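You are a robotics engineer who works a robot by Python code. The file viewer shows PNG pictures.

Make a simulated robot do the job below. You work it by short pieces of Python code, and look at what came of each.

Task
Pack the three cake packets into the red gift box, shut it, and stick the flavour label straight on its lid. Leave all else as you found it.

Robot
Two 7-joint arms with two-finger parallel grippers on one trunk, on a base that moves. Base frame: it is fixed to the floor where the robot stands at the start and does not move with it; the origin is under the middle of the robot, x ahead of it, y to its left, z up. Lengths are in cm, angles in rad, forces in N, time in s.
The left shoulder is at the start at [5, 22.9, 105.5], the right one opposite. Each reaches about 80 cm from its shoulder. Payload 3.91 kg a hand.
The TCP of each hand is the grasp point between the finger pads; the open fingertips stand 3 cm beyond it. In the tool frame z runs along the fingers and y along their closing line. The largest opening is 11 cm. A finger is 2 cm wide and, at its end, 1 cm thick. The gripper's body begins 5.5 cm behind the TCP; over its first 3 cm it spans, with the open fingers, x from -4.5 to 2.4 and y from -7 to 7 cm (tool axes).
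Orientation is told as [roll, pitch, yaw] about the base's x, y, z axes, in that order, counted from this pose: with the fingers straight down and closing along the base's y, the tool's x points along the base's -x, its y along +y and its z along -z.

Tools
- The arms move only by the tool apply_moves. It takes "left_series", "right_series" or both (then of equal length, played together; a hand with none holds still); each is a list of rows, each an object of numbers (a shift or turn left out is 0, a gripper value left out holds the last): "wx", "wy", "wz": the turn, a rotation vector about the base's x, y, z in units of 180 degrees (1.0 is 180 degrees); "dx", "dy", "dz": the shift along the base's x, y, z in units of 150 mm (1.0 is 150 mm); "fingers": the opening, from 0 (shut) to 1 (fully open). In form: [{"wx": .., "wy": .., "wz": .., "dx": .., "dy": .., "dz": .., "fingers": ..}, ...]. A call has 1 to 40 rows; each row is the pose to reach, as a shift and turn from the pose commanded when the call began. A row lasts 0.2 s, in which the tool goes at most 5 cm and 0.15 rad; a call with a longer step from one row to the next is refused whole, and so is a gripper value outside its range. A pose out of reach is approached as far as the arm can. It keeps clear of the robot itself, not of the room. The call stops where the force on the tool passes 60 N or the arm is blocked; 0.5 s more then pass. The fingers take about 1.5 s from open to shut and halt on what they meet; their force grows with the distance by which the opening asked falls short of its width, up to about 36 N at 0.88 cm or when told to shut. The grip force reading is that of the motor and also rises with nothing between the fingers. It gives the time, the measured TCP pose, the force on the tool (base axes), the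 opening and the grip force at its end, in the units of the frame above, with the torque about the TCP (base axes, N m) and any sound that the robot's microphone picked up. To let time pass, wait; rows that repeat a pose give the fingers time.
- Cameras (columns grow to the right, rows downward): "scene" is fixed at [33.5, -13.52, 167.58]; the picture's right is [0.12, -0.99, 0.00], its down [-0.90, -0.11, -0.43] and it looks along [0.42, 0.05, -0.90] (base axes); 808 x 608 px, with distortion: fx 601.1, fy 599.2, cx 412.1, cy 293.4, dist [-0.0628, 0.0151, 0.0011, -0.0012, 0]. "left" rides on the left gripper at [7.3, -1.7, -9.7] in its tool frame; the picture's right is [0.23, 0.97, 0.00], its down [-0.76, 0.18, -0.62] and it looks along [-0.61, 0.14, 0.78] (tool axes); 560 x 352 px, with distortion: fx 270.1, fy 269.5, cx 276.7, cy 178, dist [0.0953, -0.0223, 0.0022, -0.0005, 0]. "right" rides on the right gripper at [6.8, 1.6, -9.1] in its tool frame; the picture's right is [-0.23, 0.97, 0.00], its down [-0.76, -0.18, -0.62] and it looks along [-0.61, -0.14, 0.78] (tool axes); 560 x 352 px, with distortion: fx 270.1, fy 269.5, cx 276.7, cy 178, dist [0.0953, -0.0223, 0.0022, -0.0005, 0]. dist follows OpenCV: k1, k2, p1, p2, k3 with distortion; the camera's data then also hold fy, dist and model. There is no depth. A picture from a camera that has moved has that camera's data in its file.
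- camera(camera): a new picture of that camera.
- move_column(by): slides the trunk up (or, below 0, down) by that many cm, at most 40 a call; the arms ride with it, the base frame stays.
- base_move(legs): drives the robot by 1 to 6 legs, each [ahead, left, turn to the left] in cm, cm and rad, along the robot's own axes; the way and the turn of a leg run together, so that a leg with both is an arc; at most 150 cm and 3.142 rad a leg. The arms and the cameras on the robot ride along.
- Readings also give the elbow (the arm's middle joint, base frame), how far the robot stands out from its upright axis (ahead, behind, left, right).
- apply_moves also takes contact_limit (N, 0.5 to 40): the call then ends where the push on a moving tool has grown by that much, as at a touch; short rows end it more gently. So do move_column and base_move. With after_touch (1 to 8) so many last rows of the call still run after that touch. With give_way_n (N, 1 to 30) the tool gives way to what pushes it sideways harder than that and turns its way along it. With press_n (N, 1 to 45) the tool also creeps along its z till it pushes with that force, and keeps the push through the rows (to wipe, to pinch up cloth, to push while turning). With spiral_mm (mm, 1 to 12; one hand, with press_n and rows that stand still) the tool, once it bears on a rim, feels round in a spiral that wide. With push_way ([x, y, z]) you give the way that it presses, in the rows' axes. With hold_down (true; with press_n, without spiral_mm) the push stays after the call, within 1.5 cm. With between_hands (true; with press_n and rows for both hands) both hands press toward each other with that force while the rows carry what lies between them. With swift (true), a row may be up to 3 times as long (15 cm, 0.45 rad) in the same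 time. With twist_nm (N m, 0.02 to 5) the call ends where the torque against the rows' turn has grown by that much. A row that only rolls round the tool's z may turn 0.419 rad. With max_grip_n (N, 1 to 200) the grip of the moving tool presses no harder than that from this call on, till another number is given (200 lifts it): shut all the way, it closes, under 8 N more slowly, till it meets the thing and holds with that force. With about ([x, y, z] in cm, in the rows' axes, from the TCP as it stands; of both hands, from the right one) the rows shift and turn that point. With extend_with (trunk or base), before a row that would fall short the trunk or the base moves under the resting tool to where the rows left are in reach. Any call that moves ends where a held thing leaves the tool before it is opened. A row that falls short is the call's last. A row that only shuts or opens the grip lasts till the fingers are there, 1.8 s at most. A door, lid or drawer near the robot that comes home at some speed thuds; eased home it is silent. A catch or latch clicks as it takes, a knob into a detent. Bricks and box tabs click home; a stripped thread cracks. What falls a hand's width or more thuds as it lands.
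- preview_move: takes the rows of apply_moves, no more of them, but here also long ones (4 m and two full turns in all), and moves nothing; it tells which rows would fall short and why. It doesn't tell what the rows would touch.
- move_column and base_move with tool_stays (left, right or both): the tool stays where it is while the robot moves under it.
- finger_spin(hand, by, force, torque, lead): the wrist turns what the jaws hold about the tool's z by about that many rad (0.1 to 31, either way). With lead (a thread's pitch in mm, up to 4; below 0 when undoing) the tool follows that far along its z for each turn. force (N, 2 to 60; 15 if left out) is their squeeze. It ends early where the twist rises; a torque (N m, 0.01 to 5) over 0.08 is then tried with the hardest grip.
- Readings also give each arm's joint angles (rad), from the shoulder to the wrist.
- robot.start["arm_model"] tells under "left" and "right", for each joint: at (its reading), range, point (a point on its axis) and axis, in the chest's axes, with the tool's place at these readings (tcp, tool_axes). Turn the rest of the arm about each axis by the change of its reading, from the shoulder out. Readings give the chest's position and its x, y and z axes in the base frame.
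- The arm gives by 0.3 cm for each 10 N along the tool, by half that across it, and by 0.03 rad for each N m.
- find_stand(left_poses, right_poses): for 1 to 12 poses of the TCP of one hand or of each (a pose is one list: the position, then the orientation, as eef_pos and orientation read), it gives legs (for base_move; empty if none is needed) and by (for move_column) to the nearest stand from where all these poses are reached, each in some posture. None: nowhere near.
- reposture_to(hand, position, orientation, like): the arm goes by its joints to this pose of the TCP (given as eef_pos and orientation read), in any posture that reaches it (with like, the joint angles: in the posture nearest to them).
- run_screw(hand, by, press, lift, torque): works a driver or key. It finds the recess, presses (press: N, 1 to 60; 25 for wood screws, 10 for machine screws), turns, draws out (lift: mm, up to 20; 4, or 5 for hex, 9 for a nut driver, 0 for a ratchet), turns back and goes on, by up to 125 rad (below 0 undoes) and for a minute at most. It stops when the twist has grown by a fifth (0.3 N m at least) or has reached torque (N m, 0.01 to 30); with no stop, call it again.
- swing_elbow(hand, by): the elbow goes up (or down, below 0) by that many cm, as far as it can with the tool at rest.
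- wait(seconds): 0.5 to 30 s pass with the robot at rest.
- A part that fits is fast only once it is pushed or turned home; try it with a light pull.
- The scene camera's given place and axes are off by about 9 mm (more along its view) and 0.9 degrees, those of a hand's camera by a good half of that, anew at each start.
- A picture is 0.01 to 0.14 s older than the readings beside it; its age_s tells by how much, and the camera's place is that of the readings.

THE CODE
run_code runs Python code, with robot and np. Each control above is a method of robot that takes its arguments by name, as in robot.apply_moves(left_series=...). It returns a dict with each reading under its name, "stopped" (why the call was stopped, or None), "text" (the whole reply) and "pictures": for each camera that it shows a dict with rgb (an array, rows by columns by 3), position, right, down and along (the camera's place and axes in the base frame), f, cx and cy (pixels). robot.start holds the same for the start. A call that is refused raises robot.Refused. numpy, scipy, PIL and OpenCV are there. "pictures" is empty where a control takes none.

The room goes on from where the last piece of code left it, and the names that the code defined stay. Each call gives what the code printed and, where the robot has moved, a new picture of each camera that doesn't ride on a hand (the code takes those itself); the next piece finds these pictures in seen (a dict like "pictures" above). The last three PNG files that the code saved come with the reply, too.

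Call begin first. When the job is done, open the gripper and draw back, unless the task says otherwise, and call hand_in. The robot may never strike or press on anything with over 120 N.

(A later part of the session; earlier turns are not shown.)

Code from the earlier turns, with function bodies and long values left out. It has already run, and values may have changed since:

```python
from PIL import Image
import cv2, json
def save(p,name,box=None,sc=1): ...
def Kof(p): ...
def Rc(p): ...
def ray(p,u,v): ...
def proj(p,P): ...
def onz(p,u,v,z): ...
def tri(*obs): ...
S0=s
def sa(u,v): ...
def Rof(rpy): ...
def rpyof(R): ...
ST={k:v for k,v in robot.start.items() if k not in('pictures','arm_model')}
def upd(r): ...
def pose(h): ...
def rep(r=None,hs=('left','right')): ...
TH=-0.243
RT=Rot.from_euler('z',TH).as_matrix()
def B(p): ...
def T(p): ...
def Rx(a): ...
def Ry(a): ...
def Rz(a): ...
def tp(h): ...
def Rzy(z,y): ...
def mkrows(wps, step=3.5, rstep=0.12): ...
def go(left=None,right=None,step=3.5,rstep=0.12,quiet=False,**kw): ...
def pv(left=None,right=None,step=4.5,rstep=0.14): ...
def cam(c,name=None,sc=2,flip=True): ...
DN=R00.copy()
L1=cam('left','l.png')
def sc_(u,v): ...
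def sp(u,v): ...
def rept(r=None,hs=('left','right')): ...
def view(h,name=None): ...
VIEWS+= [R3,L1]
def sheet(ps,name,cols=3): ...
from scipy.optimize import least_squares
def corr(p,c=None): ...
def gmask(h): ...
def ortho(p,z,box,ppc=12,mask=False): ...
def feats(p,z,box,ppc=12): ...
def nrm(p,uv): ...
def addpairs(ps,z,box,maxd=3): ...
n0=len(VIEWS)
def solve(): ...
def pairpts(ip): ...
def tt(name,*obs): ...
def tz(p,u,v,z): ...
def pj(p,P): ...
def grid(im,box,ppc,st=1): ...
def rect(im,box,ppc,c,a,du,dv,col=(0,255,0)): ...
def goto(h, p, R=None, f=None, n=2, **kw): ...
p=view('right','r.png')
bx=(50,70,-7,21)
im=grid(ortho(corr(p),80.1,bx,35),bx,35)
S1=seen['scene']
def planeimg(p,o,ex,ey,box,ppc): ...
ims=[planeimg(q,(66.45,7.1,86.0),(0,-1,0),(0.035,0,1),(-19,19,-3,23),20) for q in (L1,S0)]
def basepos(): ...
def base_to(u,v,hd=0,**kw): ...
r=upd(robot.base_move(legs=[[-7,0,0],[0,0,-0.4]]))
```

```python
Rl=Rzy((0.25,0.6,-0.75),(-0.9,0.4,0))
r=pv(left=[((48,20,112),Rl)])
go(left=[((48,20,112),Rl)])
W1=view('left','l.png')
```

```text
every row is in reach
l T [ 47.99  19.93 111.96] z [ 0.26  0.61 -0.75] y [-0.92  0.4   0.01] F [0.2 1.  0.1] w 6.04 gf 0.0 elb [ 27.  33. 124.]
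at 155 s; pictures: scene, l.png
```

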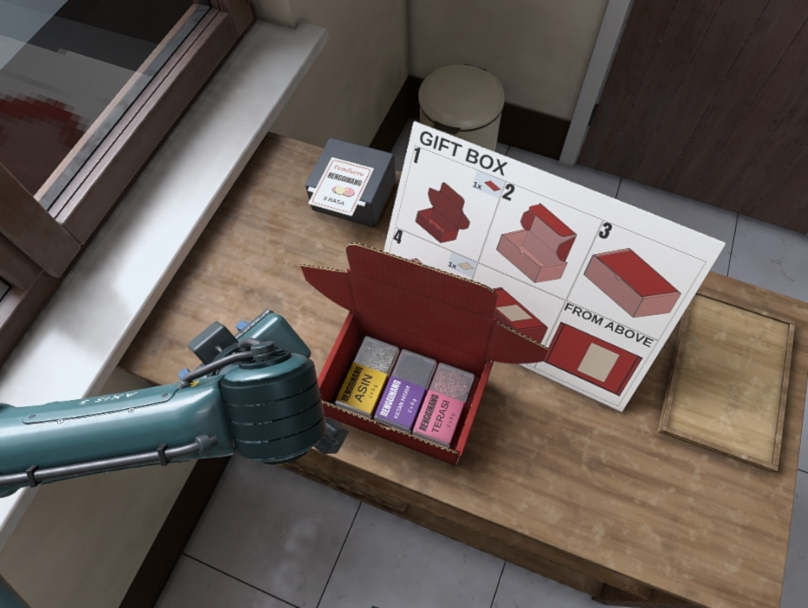

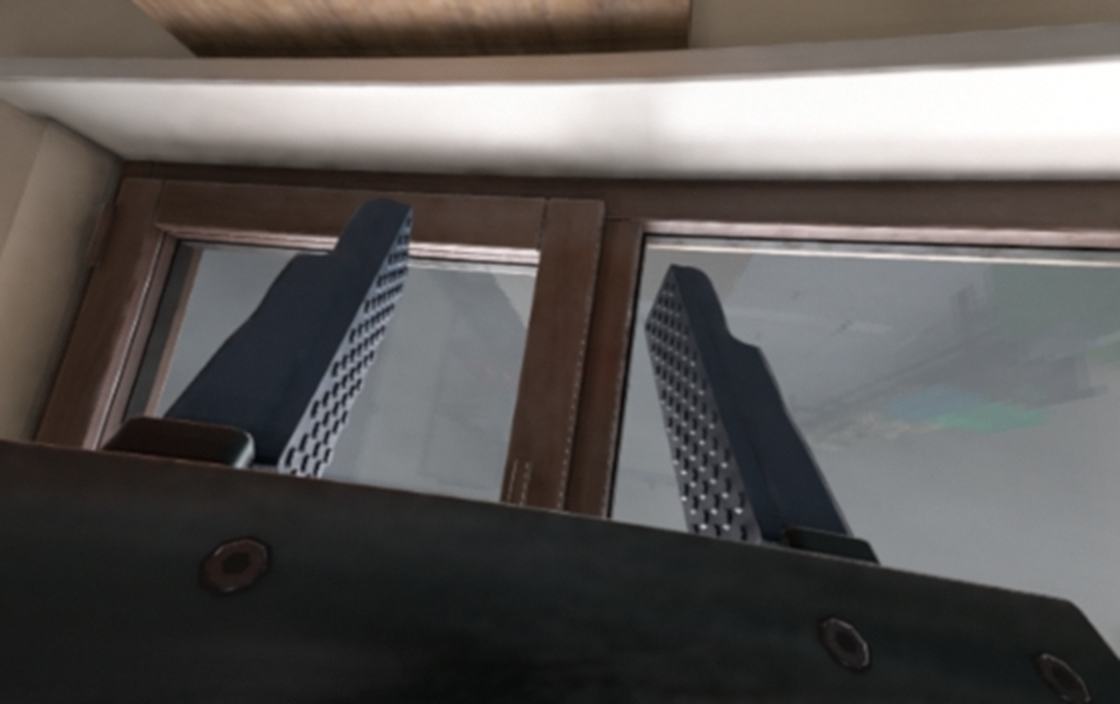

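```python
go(left=[((44,14,110),DN)],right=[((44,-40,110),DN)],quiet=True)
base_to(11,0)
M=dict(u=59.8,v=6.9,yaw=0.,phi=-2.,psi=0.,wl=0.,wr=0.)
HB,HW,HZ,LL,FL_,WL,CW=6.85,10.85,86.05,13.3,7.2,7.2,9.8
def frames(m):
    Rb=Rz(m['yaw']);o=np.array([m['u'],m['v'],0]);f=np.radians(m['phi'])
    H=o+Rb@[HB-0.15,0,HZ];d=Rb@[-np.sin(f),0,np.cos(f)];n=Rb@[-np.cos(f),0,-np.sin(f)];y=Rb[:,1]
    return o,Rb,H,d,n,y
def wingpt(m,s,r,h,th=None):
    o,Rb,H,d,n,y=frames(m);t=np.radians(m['wl' if s>0 else 'wr'] if th is None else th)
    return H+s*CW*y+h*d+r*(s*y*np.cos(t)+n*np.sin(t))
def flappt(m,w,r,psi=None):
    o,Rb,H,d,n,y=frames(m);t=np.radians(m['psi'] if psi is None else psi)
    return H+LL*d+w*y+r*(d*np.cos(t)+n*np.sin(t))
def mpts(m):
    o,Rb,H,d,n,y=frames(m);P={}
    for a,su in(('F',-1),('B',1)):
        for b,sv in(('L',1),('R',-1)):
            P[a+b+'t']=o+Rb@[su*HB,sv*HW,HZ];P[a+b+'b']=o+Rb@[su*HB,sv*HW,78]
    for b,s_ in(('L',1),('R',-1)):
        P['lid'+b]=H+LL*d+s_*CW*y;P['h'+b]=H+s_*CW*y
        P['w'+b+'1']=wingpt(m,s_,WL,10.1);P['w'+b+'2']=wingpt(m,s_,WL,6.1);P['w'+b+'3']=wingpt(m,s_,3.5,2.1);P['w'+b+'0']=wingpt(m,s_,0,12.9)
        P['f'+b]=flappt(m,s_*7.6,FL_);P['f'+b+'0']=flappt(m,s_*9.45,0);P['f'+b+'1']=flappt(m,s_*9.45,5.5)
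    return P
LINES=[['FLt','FRt','BRt','BLt','FLt','FLb','FRb','FRt'],['hL','lidL','lidR','hR'],['wL0','wL1','wL2','wL3','hL'],['wR0','wR1','wR2','wR3','hR'],['fL0','fL1','fL','fR','fR1','fR0']]
def over(p,m=None,name=None,box=None,sc=2,extra=None):
    rgb=p['rgb'];box=box or (0,0,rgb.shape[1],rgb.shape[0])
    im=np.array(Image.fromarray(rgb).crop(box).resize((int((box[2]-box[0])*sc),int((box[3]-box[1])*sc)),Image.LANCZOS))
    im=(255*(im/255.)**0.8).astype(np.uint8)
    q=corr(p)
    def draw(Ps,col):
        for a,b in zip(Ps[:-1],Ps[1:]):
            X=np.linspace(a,b,12);c=(X@RT.T-q['position'])@Rc(q);ok=(c[:,2]>1)&(np.hypot(c[:,0],c[:,1])<1.4*c[:,2])
            if ok.sum()<2: continue
            uv=(pj(p,X[ok])+0.5-box[:2])*sc-0.5
            cv2.polylines(im,[(uv*8).astype(np.int32)],False,col,1,cv2.LINE_AA,3)
    if m is not None:
        P=mpts(m)
        for ln in LINES: draw([P[k] for k in ln],(0,255,0))
    for e in (extra or []): draw([np.array(x,float) for x in e],(0,255,255))
    if name: Image.fromarray(im).save(name)
    return im
def scene():
    p=cam('scene');p['cam']='scene';return p
SB=(270,220,580,490)
def fit(obs,keys,m=None):
    m=dict(M if m is None else m)
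    def res(x):
        mm=dict(m);mm.update(zip(keys,x));P=mpts(mm)
        return np.concatenate([pj(p,P[k])[0]-[u,v] for p,k,u,v in obs])
    o=least_squares(res,[m[k] for k in keys]);m.update(zip(keys,map(float,o.x)))
    print({k:round(v,2) for k,v in m.items()},'res',o.fun.round(1));return m
over(scene(),M,'a.png',SB,4)
def wingpose(m,s,th,beta=35,r_tip=3.5,h_tip=6.5):
    o,Rb,H,d,n,y=frames(m);t=np.radians(th);b=np.radians(beta)
    er=s*y*np.cos(t)+n*np.sin(t);z=-np.cos(b)*er-np.sin(b)*d
    x=-np.sin(b)*er+np.cos(b)*d
    return wingpt(m,s,r_tip,h_tip,th)-3*z,np.array([x,np.cross(z,x),z]).T
for th in (0,90,135): print(th,wingpose(M,1,th)[0],rpyof(RT@wingpose(M,1,th)[1]))
print(ST['left_joint angles'],ST['right_joint angles'])
```

```text
l T [ 44.05  31.24 110.05] z [-0. -0. -1.] y [-0.  1. -0.] F [ 0.  -1.  -0.2] w 6.04 gf 0.0 elb [ 24.  52. 122.]
r T [ 44.14 -22.88 110.03] z [-0. -0. -1.] y [ 0.  1. -0.] F [-0.4  0.5 -0.2] w 10.98 gf 0.1 elb [ 32. -48. 119.]
base (array([11.11, -0.02]), 0.010999999999999982)
0 [66.79 22.66 94.27] [0.06 0.96 1.38]
90 [60.83 16.7  94.47] [0.   0.93 2.9 ]
135 [62.58 12.49 94.41] [-0.04  0.93 -2.63]
[2.379, 1.257, -1.944, 2.129, 1.99, -1.784, 0.864] [1.845, 1.065, -1.33, 2.18, -1.171, 1.881, -1.934]
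at 160 s; pictures: scene, a.png
```

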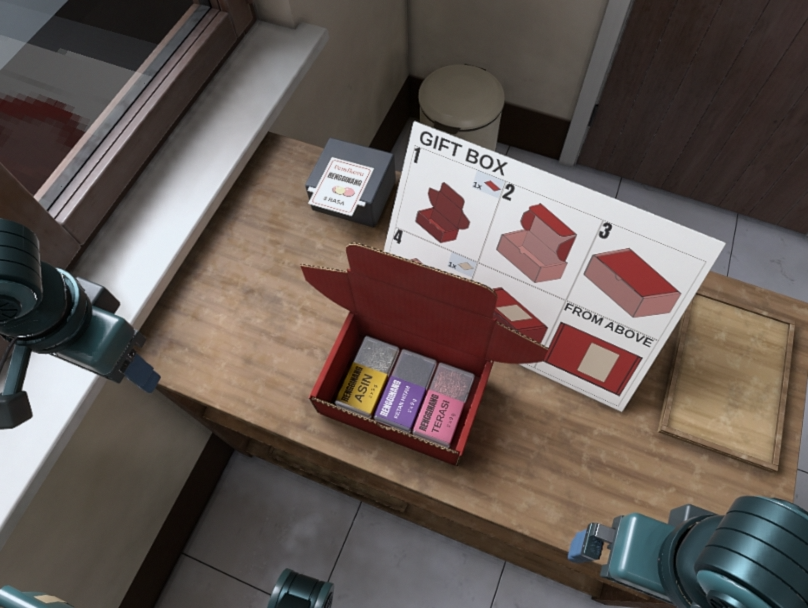

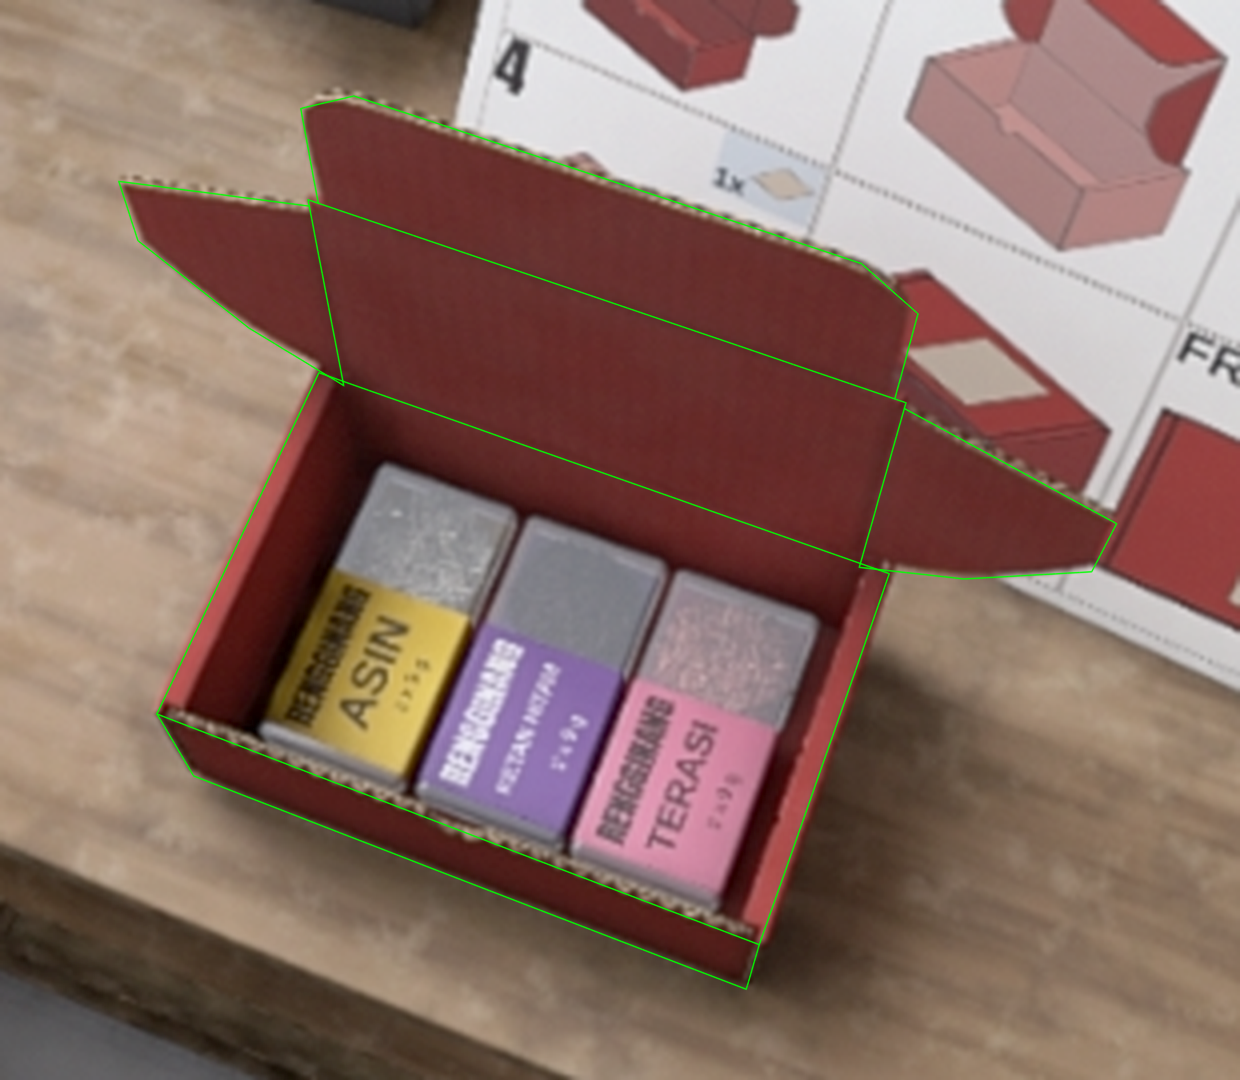

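```python
def wingpose(m,s,th,beta=35,r_tip=3.5,h_tip=6.5,back=0):
    o,Rb,H,d,n,y=frames(m);t=np.radians(th);b=np.radians(beta)
    er=s*y*np.cos(t)+n*np.sin(t);z=-np.cos(b)*er-np.sin(b)*d
    x=np.sin(b)*er-np.cos(b)*d
    return wingpt(m,s,r_tip,h_tip,th)-(3+back)*z,np.array([x,np.cross(z,x),z]).T
def pvl(h,wps):
    rows=mkrows({h:wps},step=100,rstep=3)
    r=robot.preview_move(**rows); print(r['text']); return r
for beta in (35,50):
    pvl('left',[wingpose(M,1,0,beta,back=7)]+[wingpose(M,1,th,beta) for th in range(0,151,10)])
    pvl('right',[wingpose(M,-1,0,beta,back=7)]+[wingpose(M,-1,th,beta) for th in range(0,151,10)])
```

```text
every row is in reach
right hand would fall short: row 1, 2, 3, 4, 5, 6 (row 1: joint 7 at its end (1 is at the shoulder); short by 12.6 cm and 0.82 rad; another posture of the arm reaches the last pose; with extend_with the robot looks for a place from which the rows are in reach)
every row is in reach
right hand would fall short: row 1, 2, 3, 4, 5, 6 (row 1: joint 7 at its end (1 is at the shoulder); short by 11.9 cm and 0.75 rad; another posture of the arm reaches the last pose; with extend_with the robot looks for a place from which the rows are in reach)
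at 160 s; pictures: scene
```

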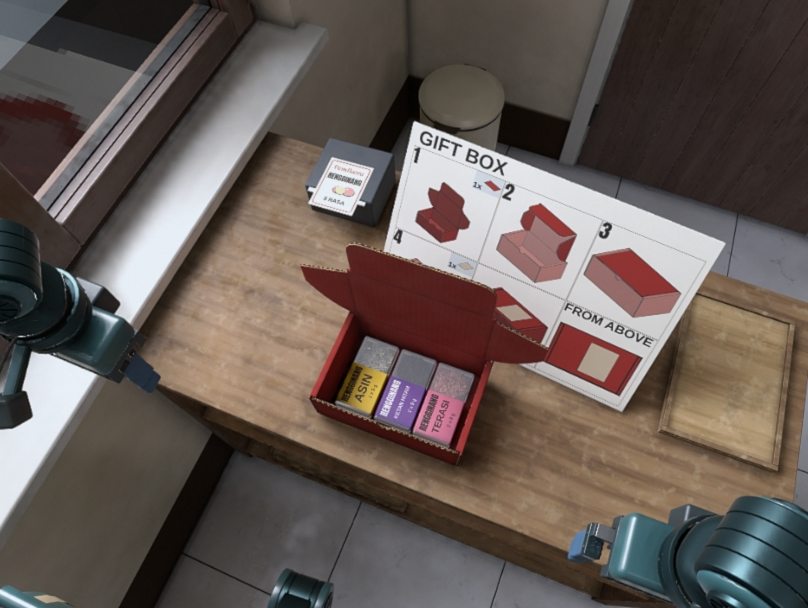

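```python
p1,R1_=wingpose(M,1,0,35,back=8)
go(left=[((58,34,105),Rz(-45)@Ry(-15)@DN,3)])
go(left=[(p1+[0,2,2],R1_),(p1,R1_)])
p=view('left');over(p,M,'l.png')
over(scene(),M,'a.png',(150,170,580,490),2.5);
```

```text
l T [ 58.08  34.17 104.82] z [ 0.18 -0.18 -0.97] y [ 0.71  0.71 -0.  ] F [-0.4 -0.3  1. ] w 3.03 gf 0.0 elb [ 28.  51. 121.]
l T [66.92 29.08 99.11] z [-0.02 -0.82 -0.57] y [ 1.   -0.   -0.03] F [ 0.8 -0.8  1.2] w 3.03 gf 0.1 elb [ 37.  45. 112.]
at 164 s; pictures: scene, l.png, a.png
```

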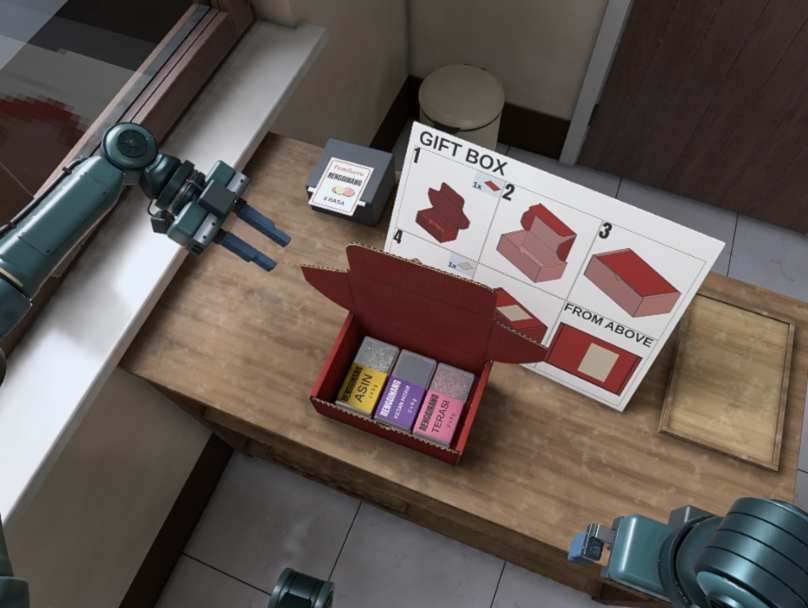

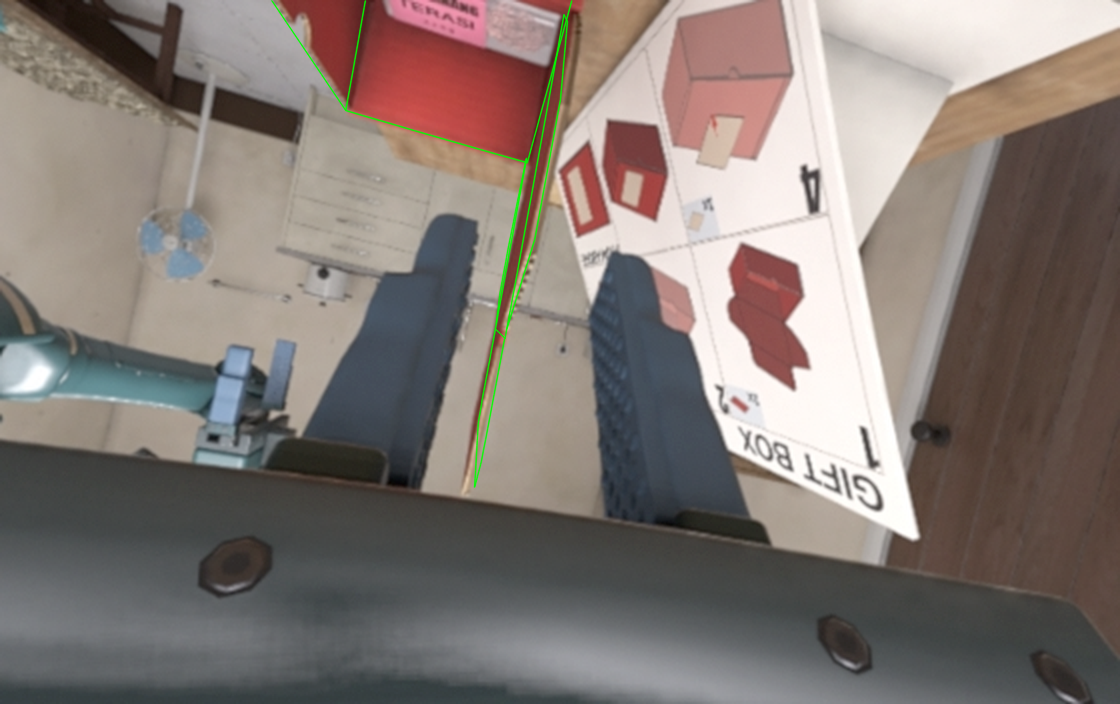

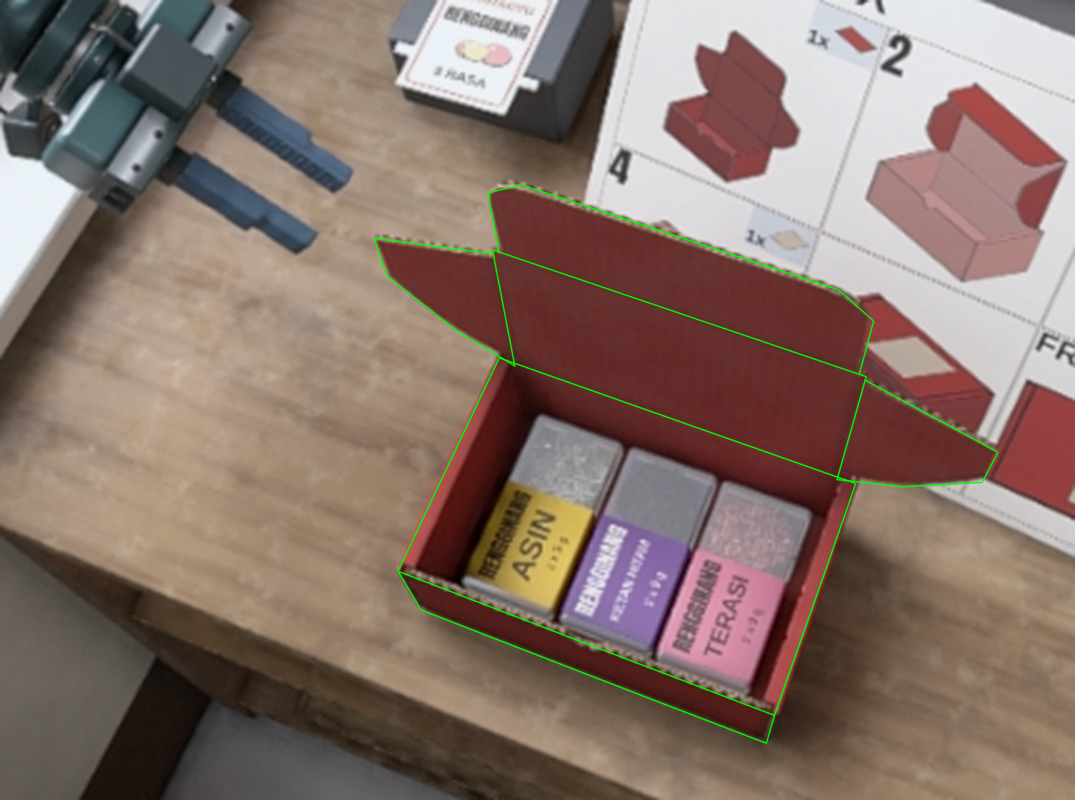

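```python
p1,R1_=wingpose(M,1,0,35)
goto('left',p1,R1_,step=2)
go(left=[(None,None,0.6)])
go(left=[wingpose(M,1,th) for th in range(5,41,5)])
M['wl']=40
p=view('left');over(p,M,'l.png')
over(scene(),M,'a.png',(200,170,580,490),3);
```

```text
l T [66.76 22.62 94.08] z [-0.02 -0.82 -0.57] y [ 1.   -0.   -0.03] F [ 0.5 -1.   0.5] w 3.03 gf 0.1 elb [ 38.  44. 109.]
l T [66.76 22.63 94.09] z [-0.02 -0.82 -0.57] y [ 1.    0.   -0.03] F [ 0.3 -0.3  0.2] w 0.62 gf 0.0 elb [ 38.  44. 109.]
l T [62.96 21.26 94.62] z [ 0.51 -0.63 -0.59] y [ 0.76  0.65 -0.03] F [-0.9 -1.2 -0.1] w 0.63 gf 2.9 elb [ 30.  50. 114.]
at 169 s; pictures: scene, l.png, a.png
```

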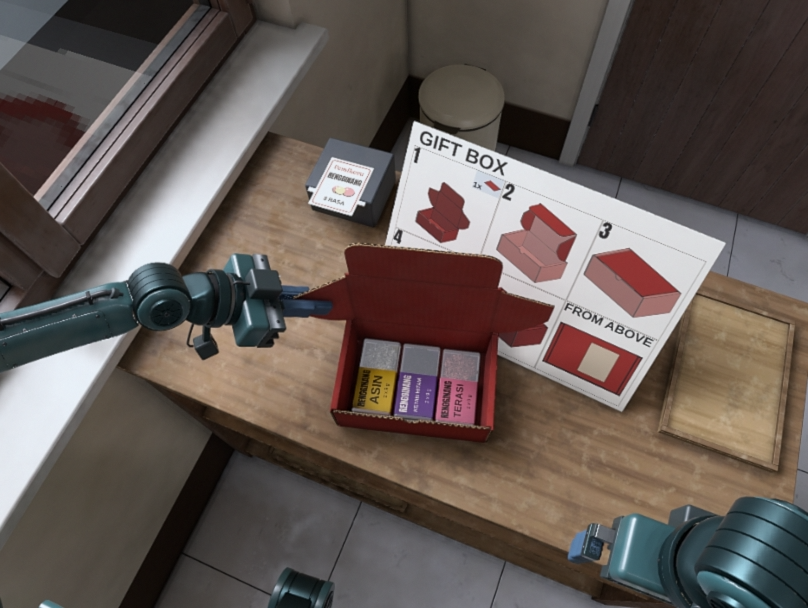

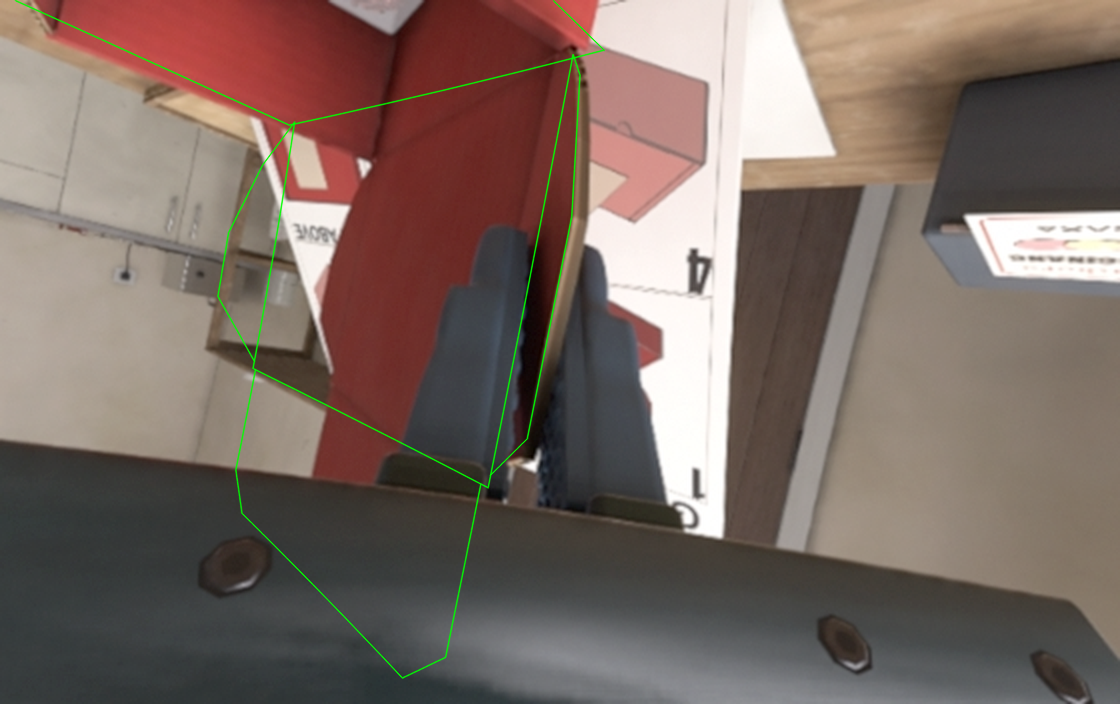

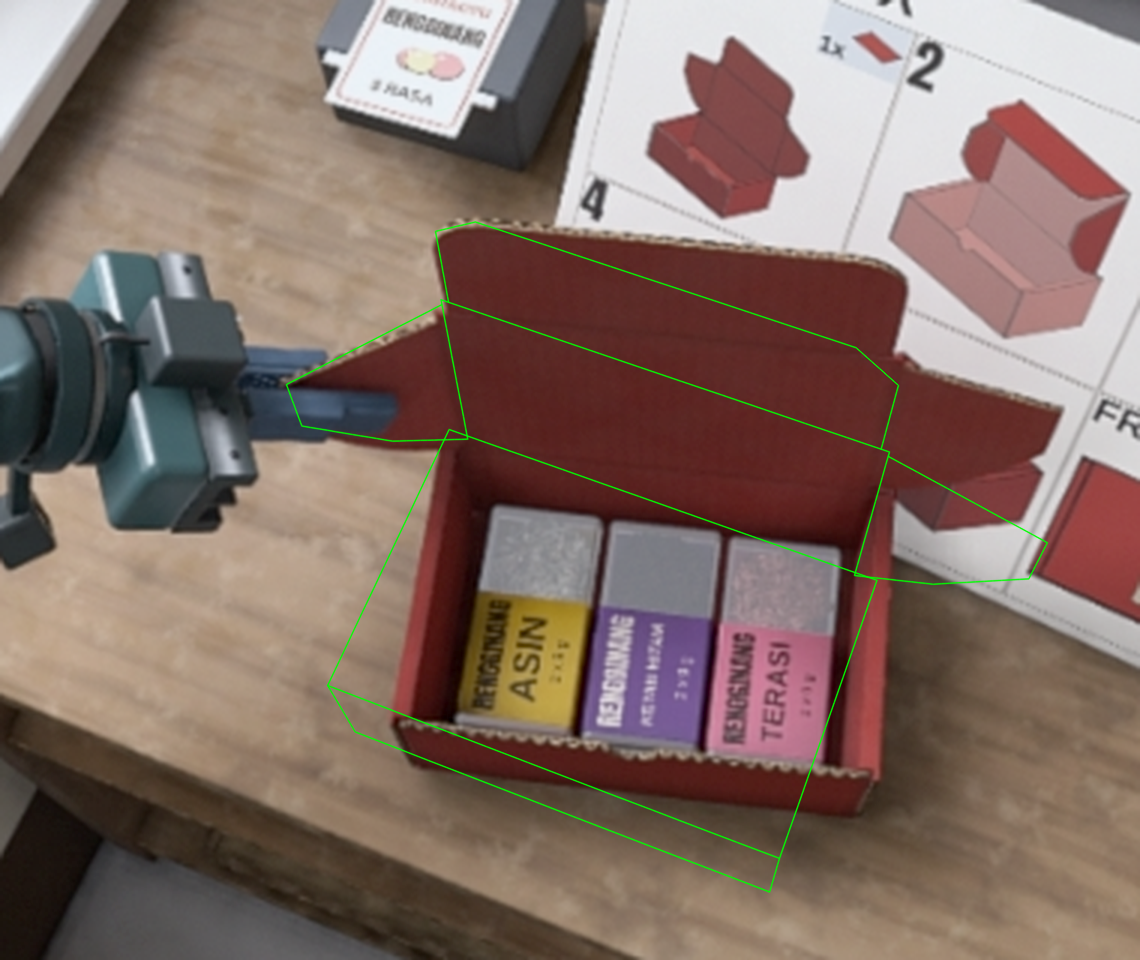

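```python
S=scene()
def s3(u,v,box=(200,170),sc=3): return (box[0]+(u+.5)/sc-.5,box[1]+(v+.5)/sc-.5)
M1=fit([(S,'FLt',*s3(393,720)),(S,'FRt',*s3(879,778)),(S,'FRb',*s3(860,815)),(S,'FLb',*s3(408,767)),(S,'BRt',*s3(893,490)),(S,'lidR',*s3(905,355)),(S,'wR1',*s3(1061,407)),(S,'wL1',*s3(288,383))],['u','v','yaw','phi','wl','wr'])
print({k:v for k,v in mpts(M1).items() if k in('BRb','BLb','hL')})
def shift(a,b,box):
    ga,gb=[cv2.cvtColor(x['rgb'],cv2.COLOR_RGB2GRAY)[box[1]:box[3],box[0]:box[2]].astype(np.float32) for x in(a,b)]
    return np.array(cv2.phaseCorrelate(ga,gb,cv2.createHanningWindow(ga.shape[::-1],cv2.CV_32F))[0])
print('sheet shift px',shift(S0,S,(560,250,700,410)),shift(S0,S,(410,120,520,230)))
print('sheet bottom edge',tz(S0,*sa(640,695),78),tz(S0,*sa(890,810),78),tz(VIEWS[n0+1],825/3.5,550/3.5,78))
over(S,M1,'a.png',SB,3);
```

```text
{'u': 61.82, 'v': 5.45, 'yaw': 14.2, 'phi': -3.36, 'psi': 0.0, 'wl': 23.37, 'wr': -0.24} res [-0.1  0.1 -1.2 -0.5 -0.8  0.4  2.3 -0.9  0.4  0.9  0.5 -0.9  1.8  0.  -2.7  0.6]
{'BLb': array([65.8 , 17.65, 78.  ]), 'BRb': array([71.13, -3.39, 78.  ]), 'hL': array([65.91, 16.59, 86.05])}
sheet shift px [-0.02 -0.02] [-0.  0.]
sheet bottom edge [70.89 -8.99 78.  ] [ 69.28 -24.39  78.  ] [73.91 17.4  78.  ]
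at 169 s; pictures: a.png
```

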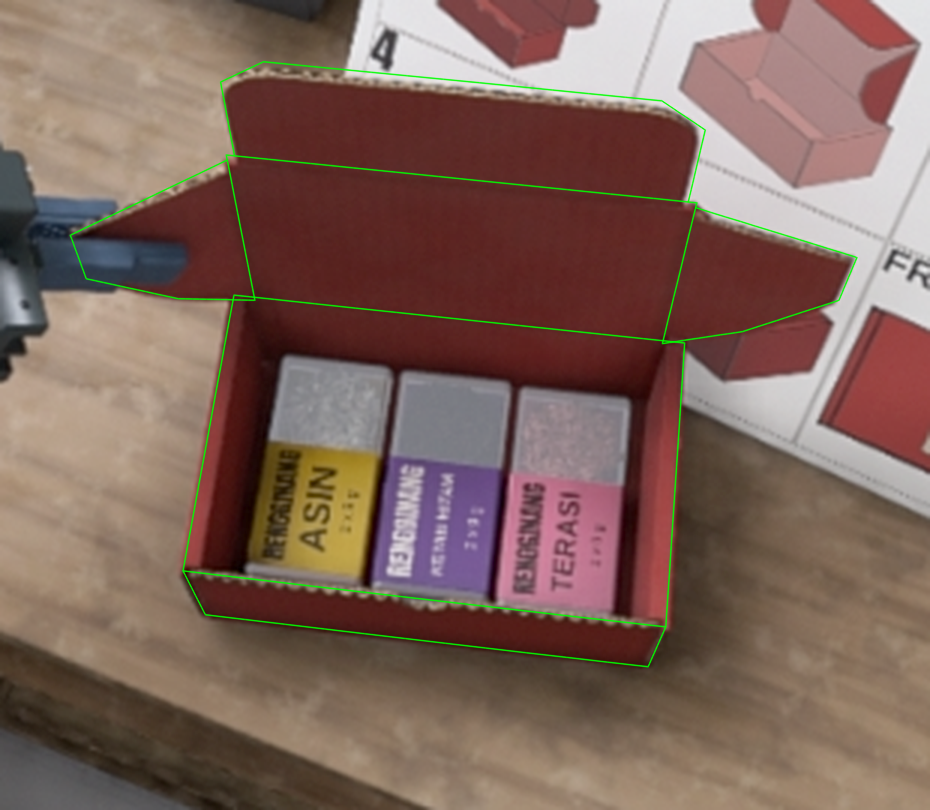

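```python
def loc(m,p): return np.array([m['u'],m['v'],0])+Rz(m['yaw'])@np.array(p,float)
Rg=Rz(M1['yaw'])@DN
pg=loc(M1,(-2.5,-10.4,86.3))
go(right=[(pg+[-4,-3,14],Rg,3.5)])
goto('right',pg+[0,0,5],Rg)
p=view('right');over(p,M1,'r.png');
```

```text
r T [ 57.87  -8.41 100.2 ] z [-0.  0. -1.] y [-0.25  0.97  0.  ] F [-0.2  0.  -0.5] w 3.54 gf 0.1 elb [ 45. -35. 116.]
r T [62.07 -5.11 91.41] z [-0.  0. -1.] y [-0.25  0.97  0.  ] F [-0.2  0.4  0.3] w 3.54 gf 0.1 elb [ 46. -31. 112.]
at 174 s; pictures: scene, r.png
```

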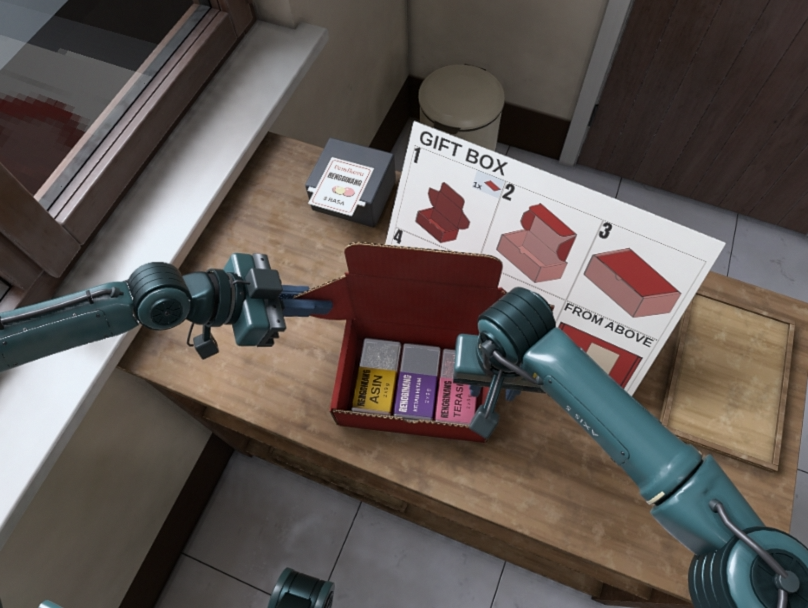

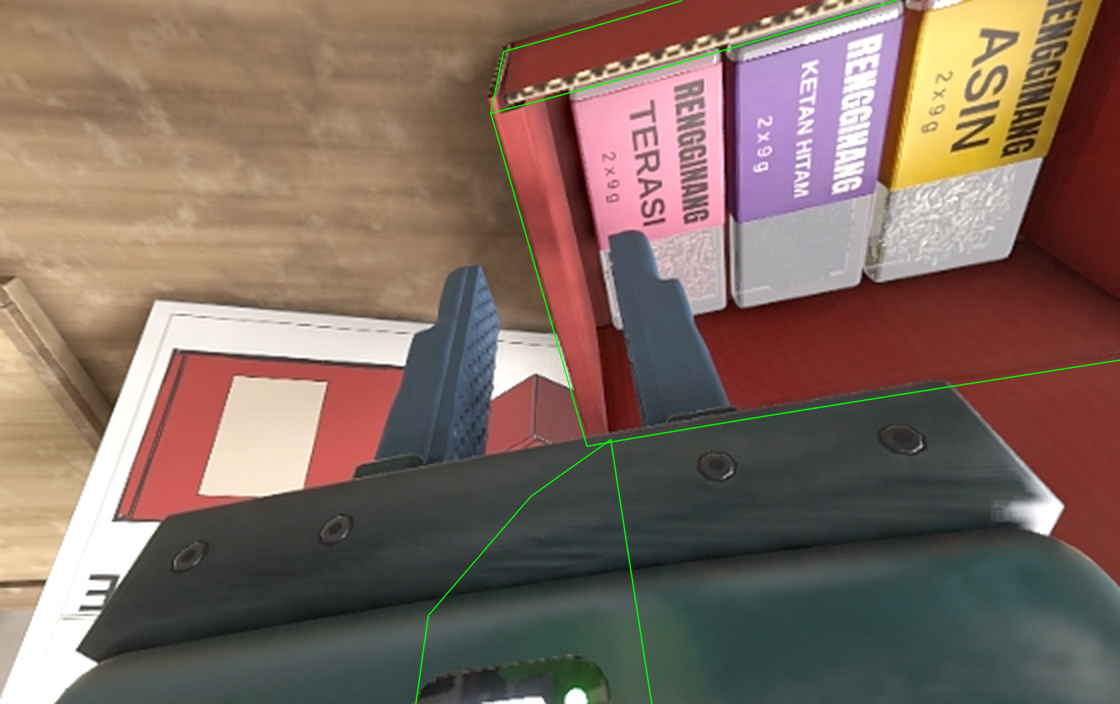

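```python
goto('right',pg,Rg,step=1.5,contact_limit=4)
go(right=[(None,None,0)],max_grip_n=15)
pr,Rr=tp('right');pl,Rl=tp('left')
c0=mpts(M1)['hL']; Mt=dict(M1,u=59.4,v=7.0,yaw=0.); c1=mpts(Mt)['hL']
Lw=[];Rw=[]
for k in range(1,9):
    t=k/8;Q=Rz(-M1['yaw']*t);c=c0+(c1-c0)*t
    Rw.append((c+Q@(pr-c0),Q@Rr));Lw.append((pl+(c1-c0)*t,Rl))
go(left=Lw,right=Rw)
M=dict(Mt,wl=M1['wl']+M1['yaw'])
over(scene(),M,'a.png',(200,170,580,490),3);
```

```text
r T [61.93 -5.49 86.24] z [ 0.  0. -1.] y [-0.24  0.97  0.  ] F [ 0.2 -0.9  1. ] w 3.54 gf 0.1 elb [ 46. -31. 109.]
r T [61.89 -5.26 86.4 ] z [ 0.  0. -1.] y [-0.25  0.97  0.  ] F [-0.4  0.2  1. ] w 0.92 gf 22.5 elb [ 46. -31. 109.]
l T [63.15 21.26 94.54] z [ 0.5  -0.63 -0.59] y [ 0.77  0.64 -0.03] F [-0.1 -0.8  0.6] w 0.68 gf 3.9 elb [ 31.  51. 114.]
r T [56.82 -3.63 86.34] z [ 0.01  0.   -1.  ] y [0. 1. 0.] F [ 1.9 -0.6  3.1] w 0.91 gf 21.5 elb [ 46. -31. 109.]
at 182 s; pictures: scene, a.png
```

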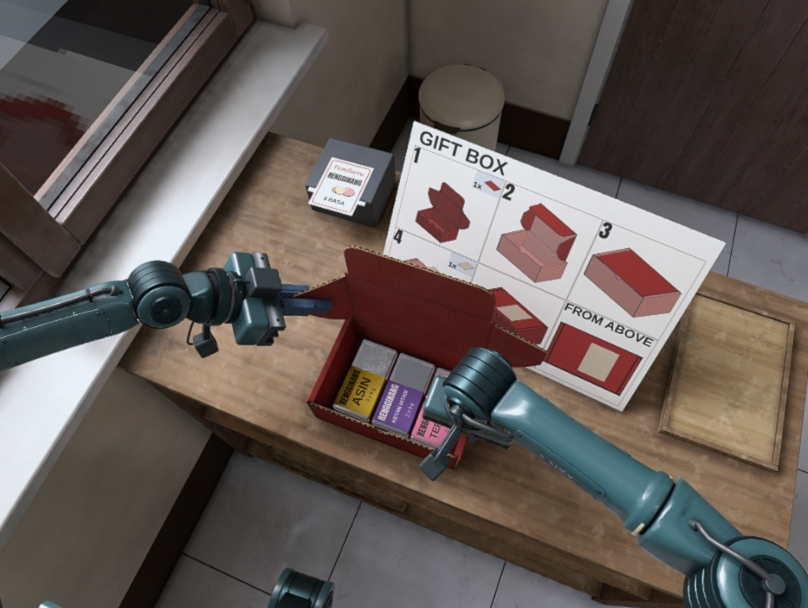

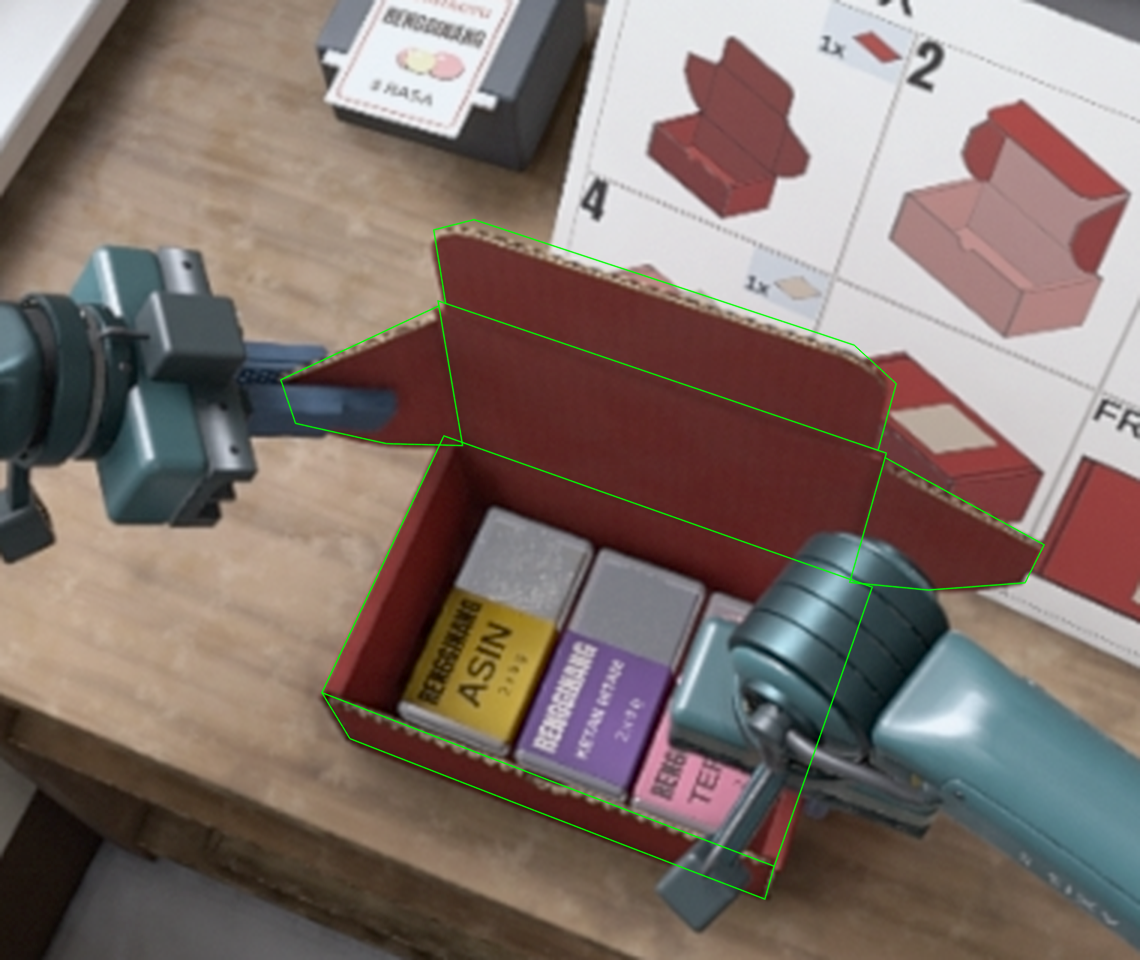

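```python
M['phi']=-2.5
go(left=[wingpose(M,1,th) for th in range(45,91,5)])
print(ST['left_torque'],ST['right_torque'])
go(left=[wingpose(M,1,th) for th in (95,100,105,110,113)],contact_limit=6)
print(ST['left_torque'],ST['right_torque']);rept()
M['wl']=110
over(scene(),M,'a.png',(200,170,580,490),3)
go(left=[(None,None,8)])
p=view('left');over(p,M,'l.png');
```

```text
l T [60.48 17.   94.65] z [ 0.79 -0.   -0.61] y [0.01 1.   0.  ] F [ 0.5  0.5 -1.2] w 0.61 gf 0.8 elb [ 37.  46. 111.]
  !! stopped in row 10 (left hand): the held thing left the tool; the commanded pose is now the measured one
[-0.05, 0.0, -0.04] [0.01, -0.03, 0.0]
l T [60.84 14.32 94.56] z [ 0.73  0.32 -0.6 ] y [-0.39  0.92  0.02] F [0.1 1.6 0.5] w 0.6 gf 0.5 elb [ 43.  38. 110.]
[-0.03, 0.0, 0.0] [-0.02, -0.03, 0.01]
l T [60.84 14.32 94.56] z [ 0.73  0.32 -0.6 ] y [-0.39  0.92  0.02] F [0.1 1.6 0.5] w 0.6 gf 0.5 elb [ 43.  38. 110.]
r T [56.79 -3.64 86.34] z [ 0.01 -0.   -1.  ] y [ 0.  1. -0.] F [-0.2 -1.5  0.5] w 0.91 gf 21.8 elb [ 46. -31. 109.]
l T [60.86 14.33 94.57] z [ 0.73  0.32 -0.6 ] y [-0.39  0.92  0.02] F [-0.4 -0.1 -0.3] w 7.99 gf 0.1 elb [ 43.  38. 110.]
at 187 s; pictures: scene, a.png, l.png
```

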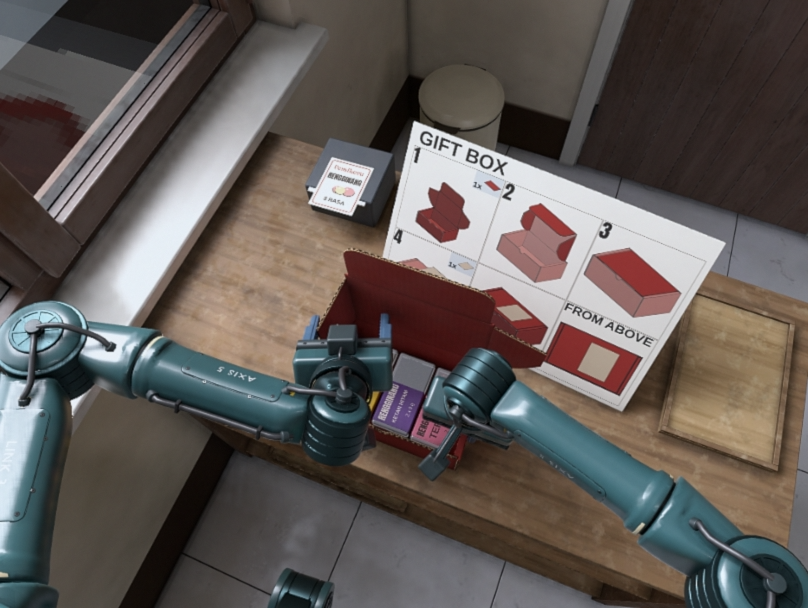

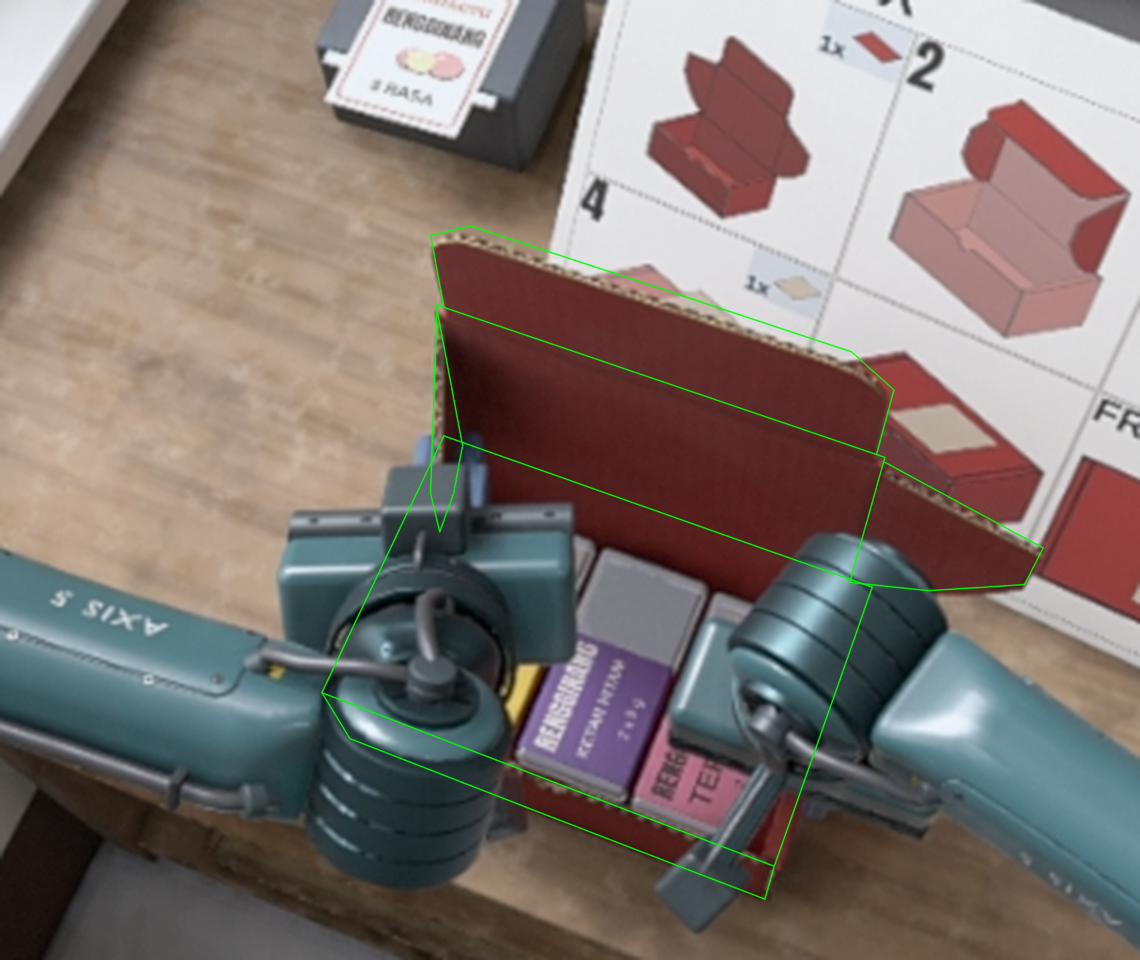

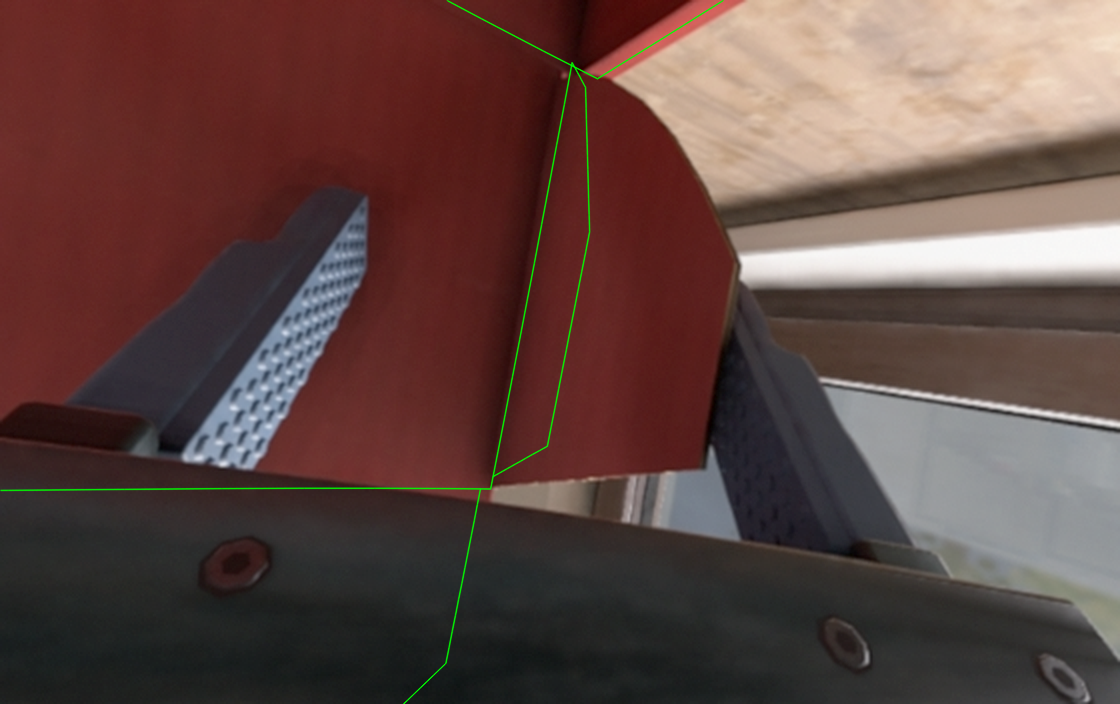

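```python
go(left=[wingpose(M,1,95),wingpose(M,1,80,back=2),wingpose(M,1,75,back=8)])
r=upd(robot.wait(seconds=2))
p=view('left');over(p,M,'l.png')
S=scene();over(S,M,'a.png',(200,170,580,490),3);
```

```text
l T [54.73 20.17 99.66] z [ 0.77 -0.21 -0.61] y [ 0.26  0.97 -0.01] F [-0.2 -0.3  0.2] w 7.98 gf 0.1 elb [ 28.  52. 113.]
at 192 s; pictures: scene, l.png, a.png
```

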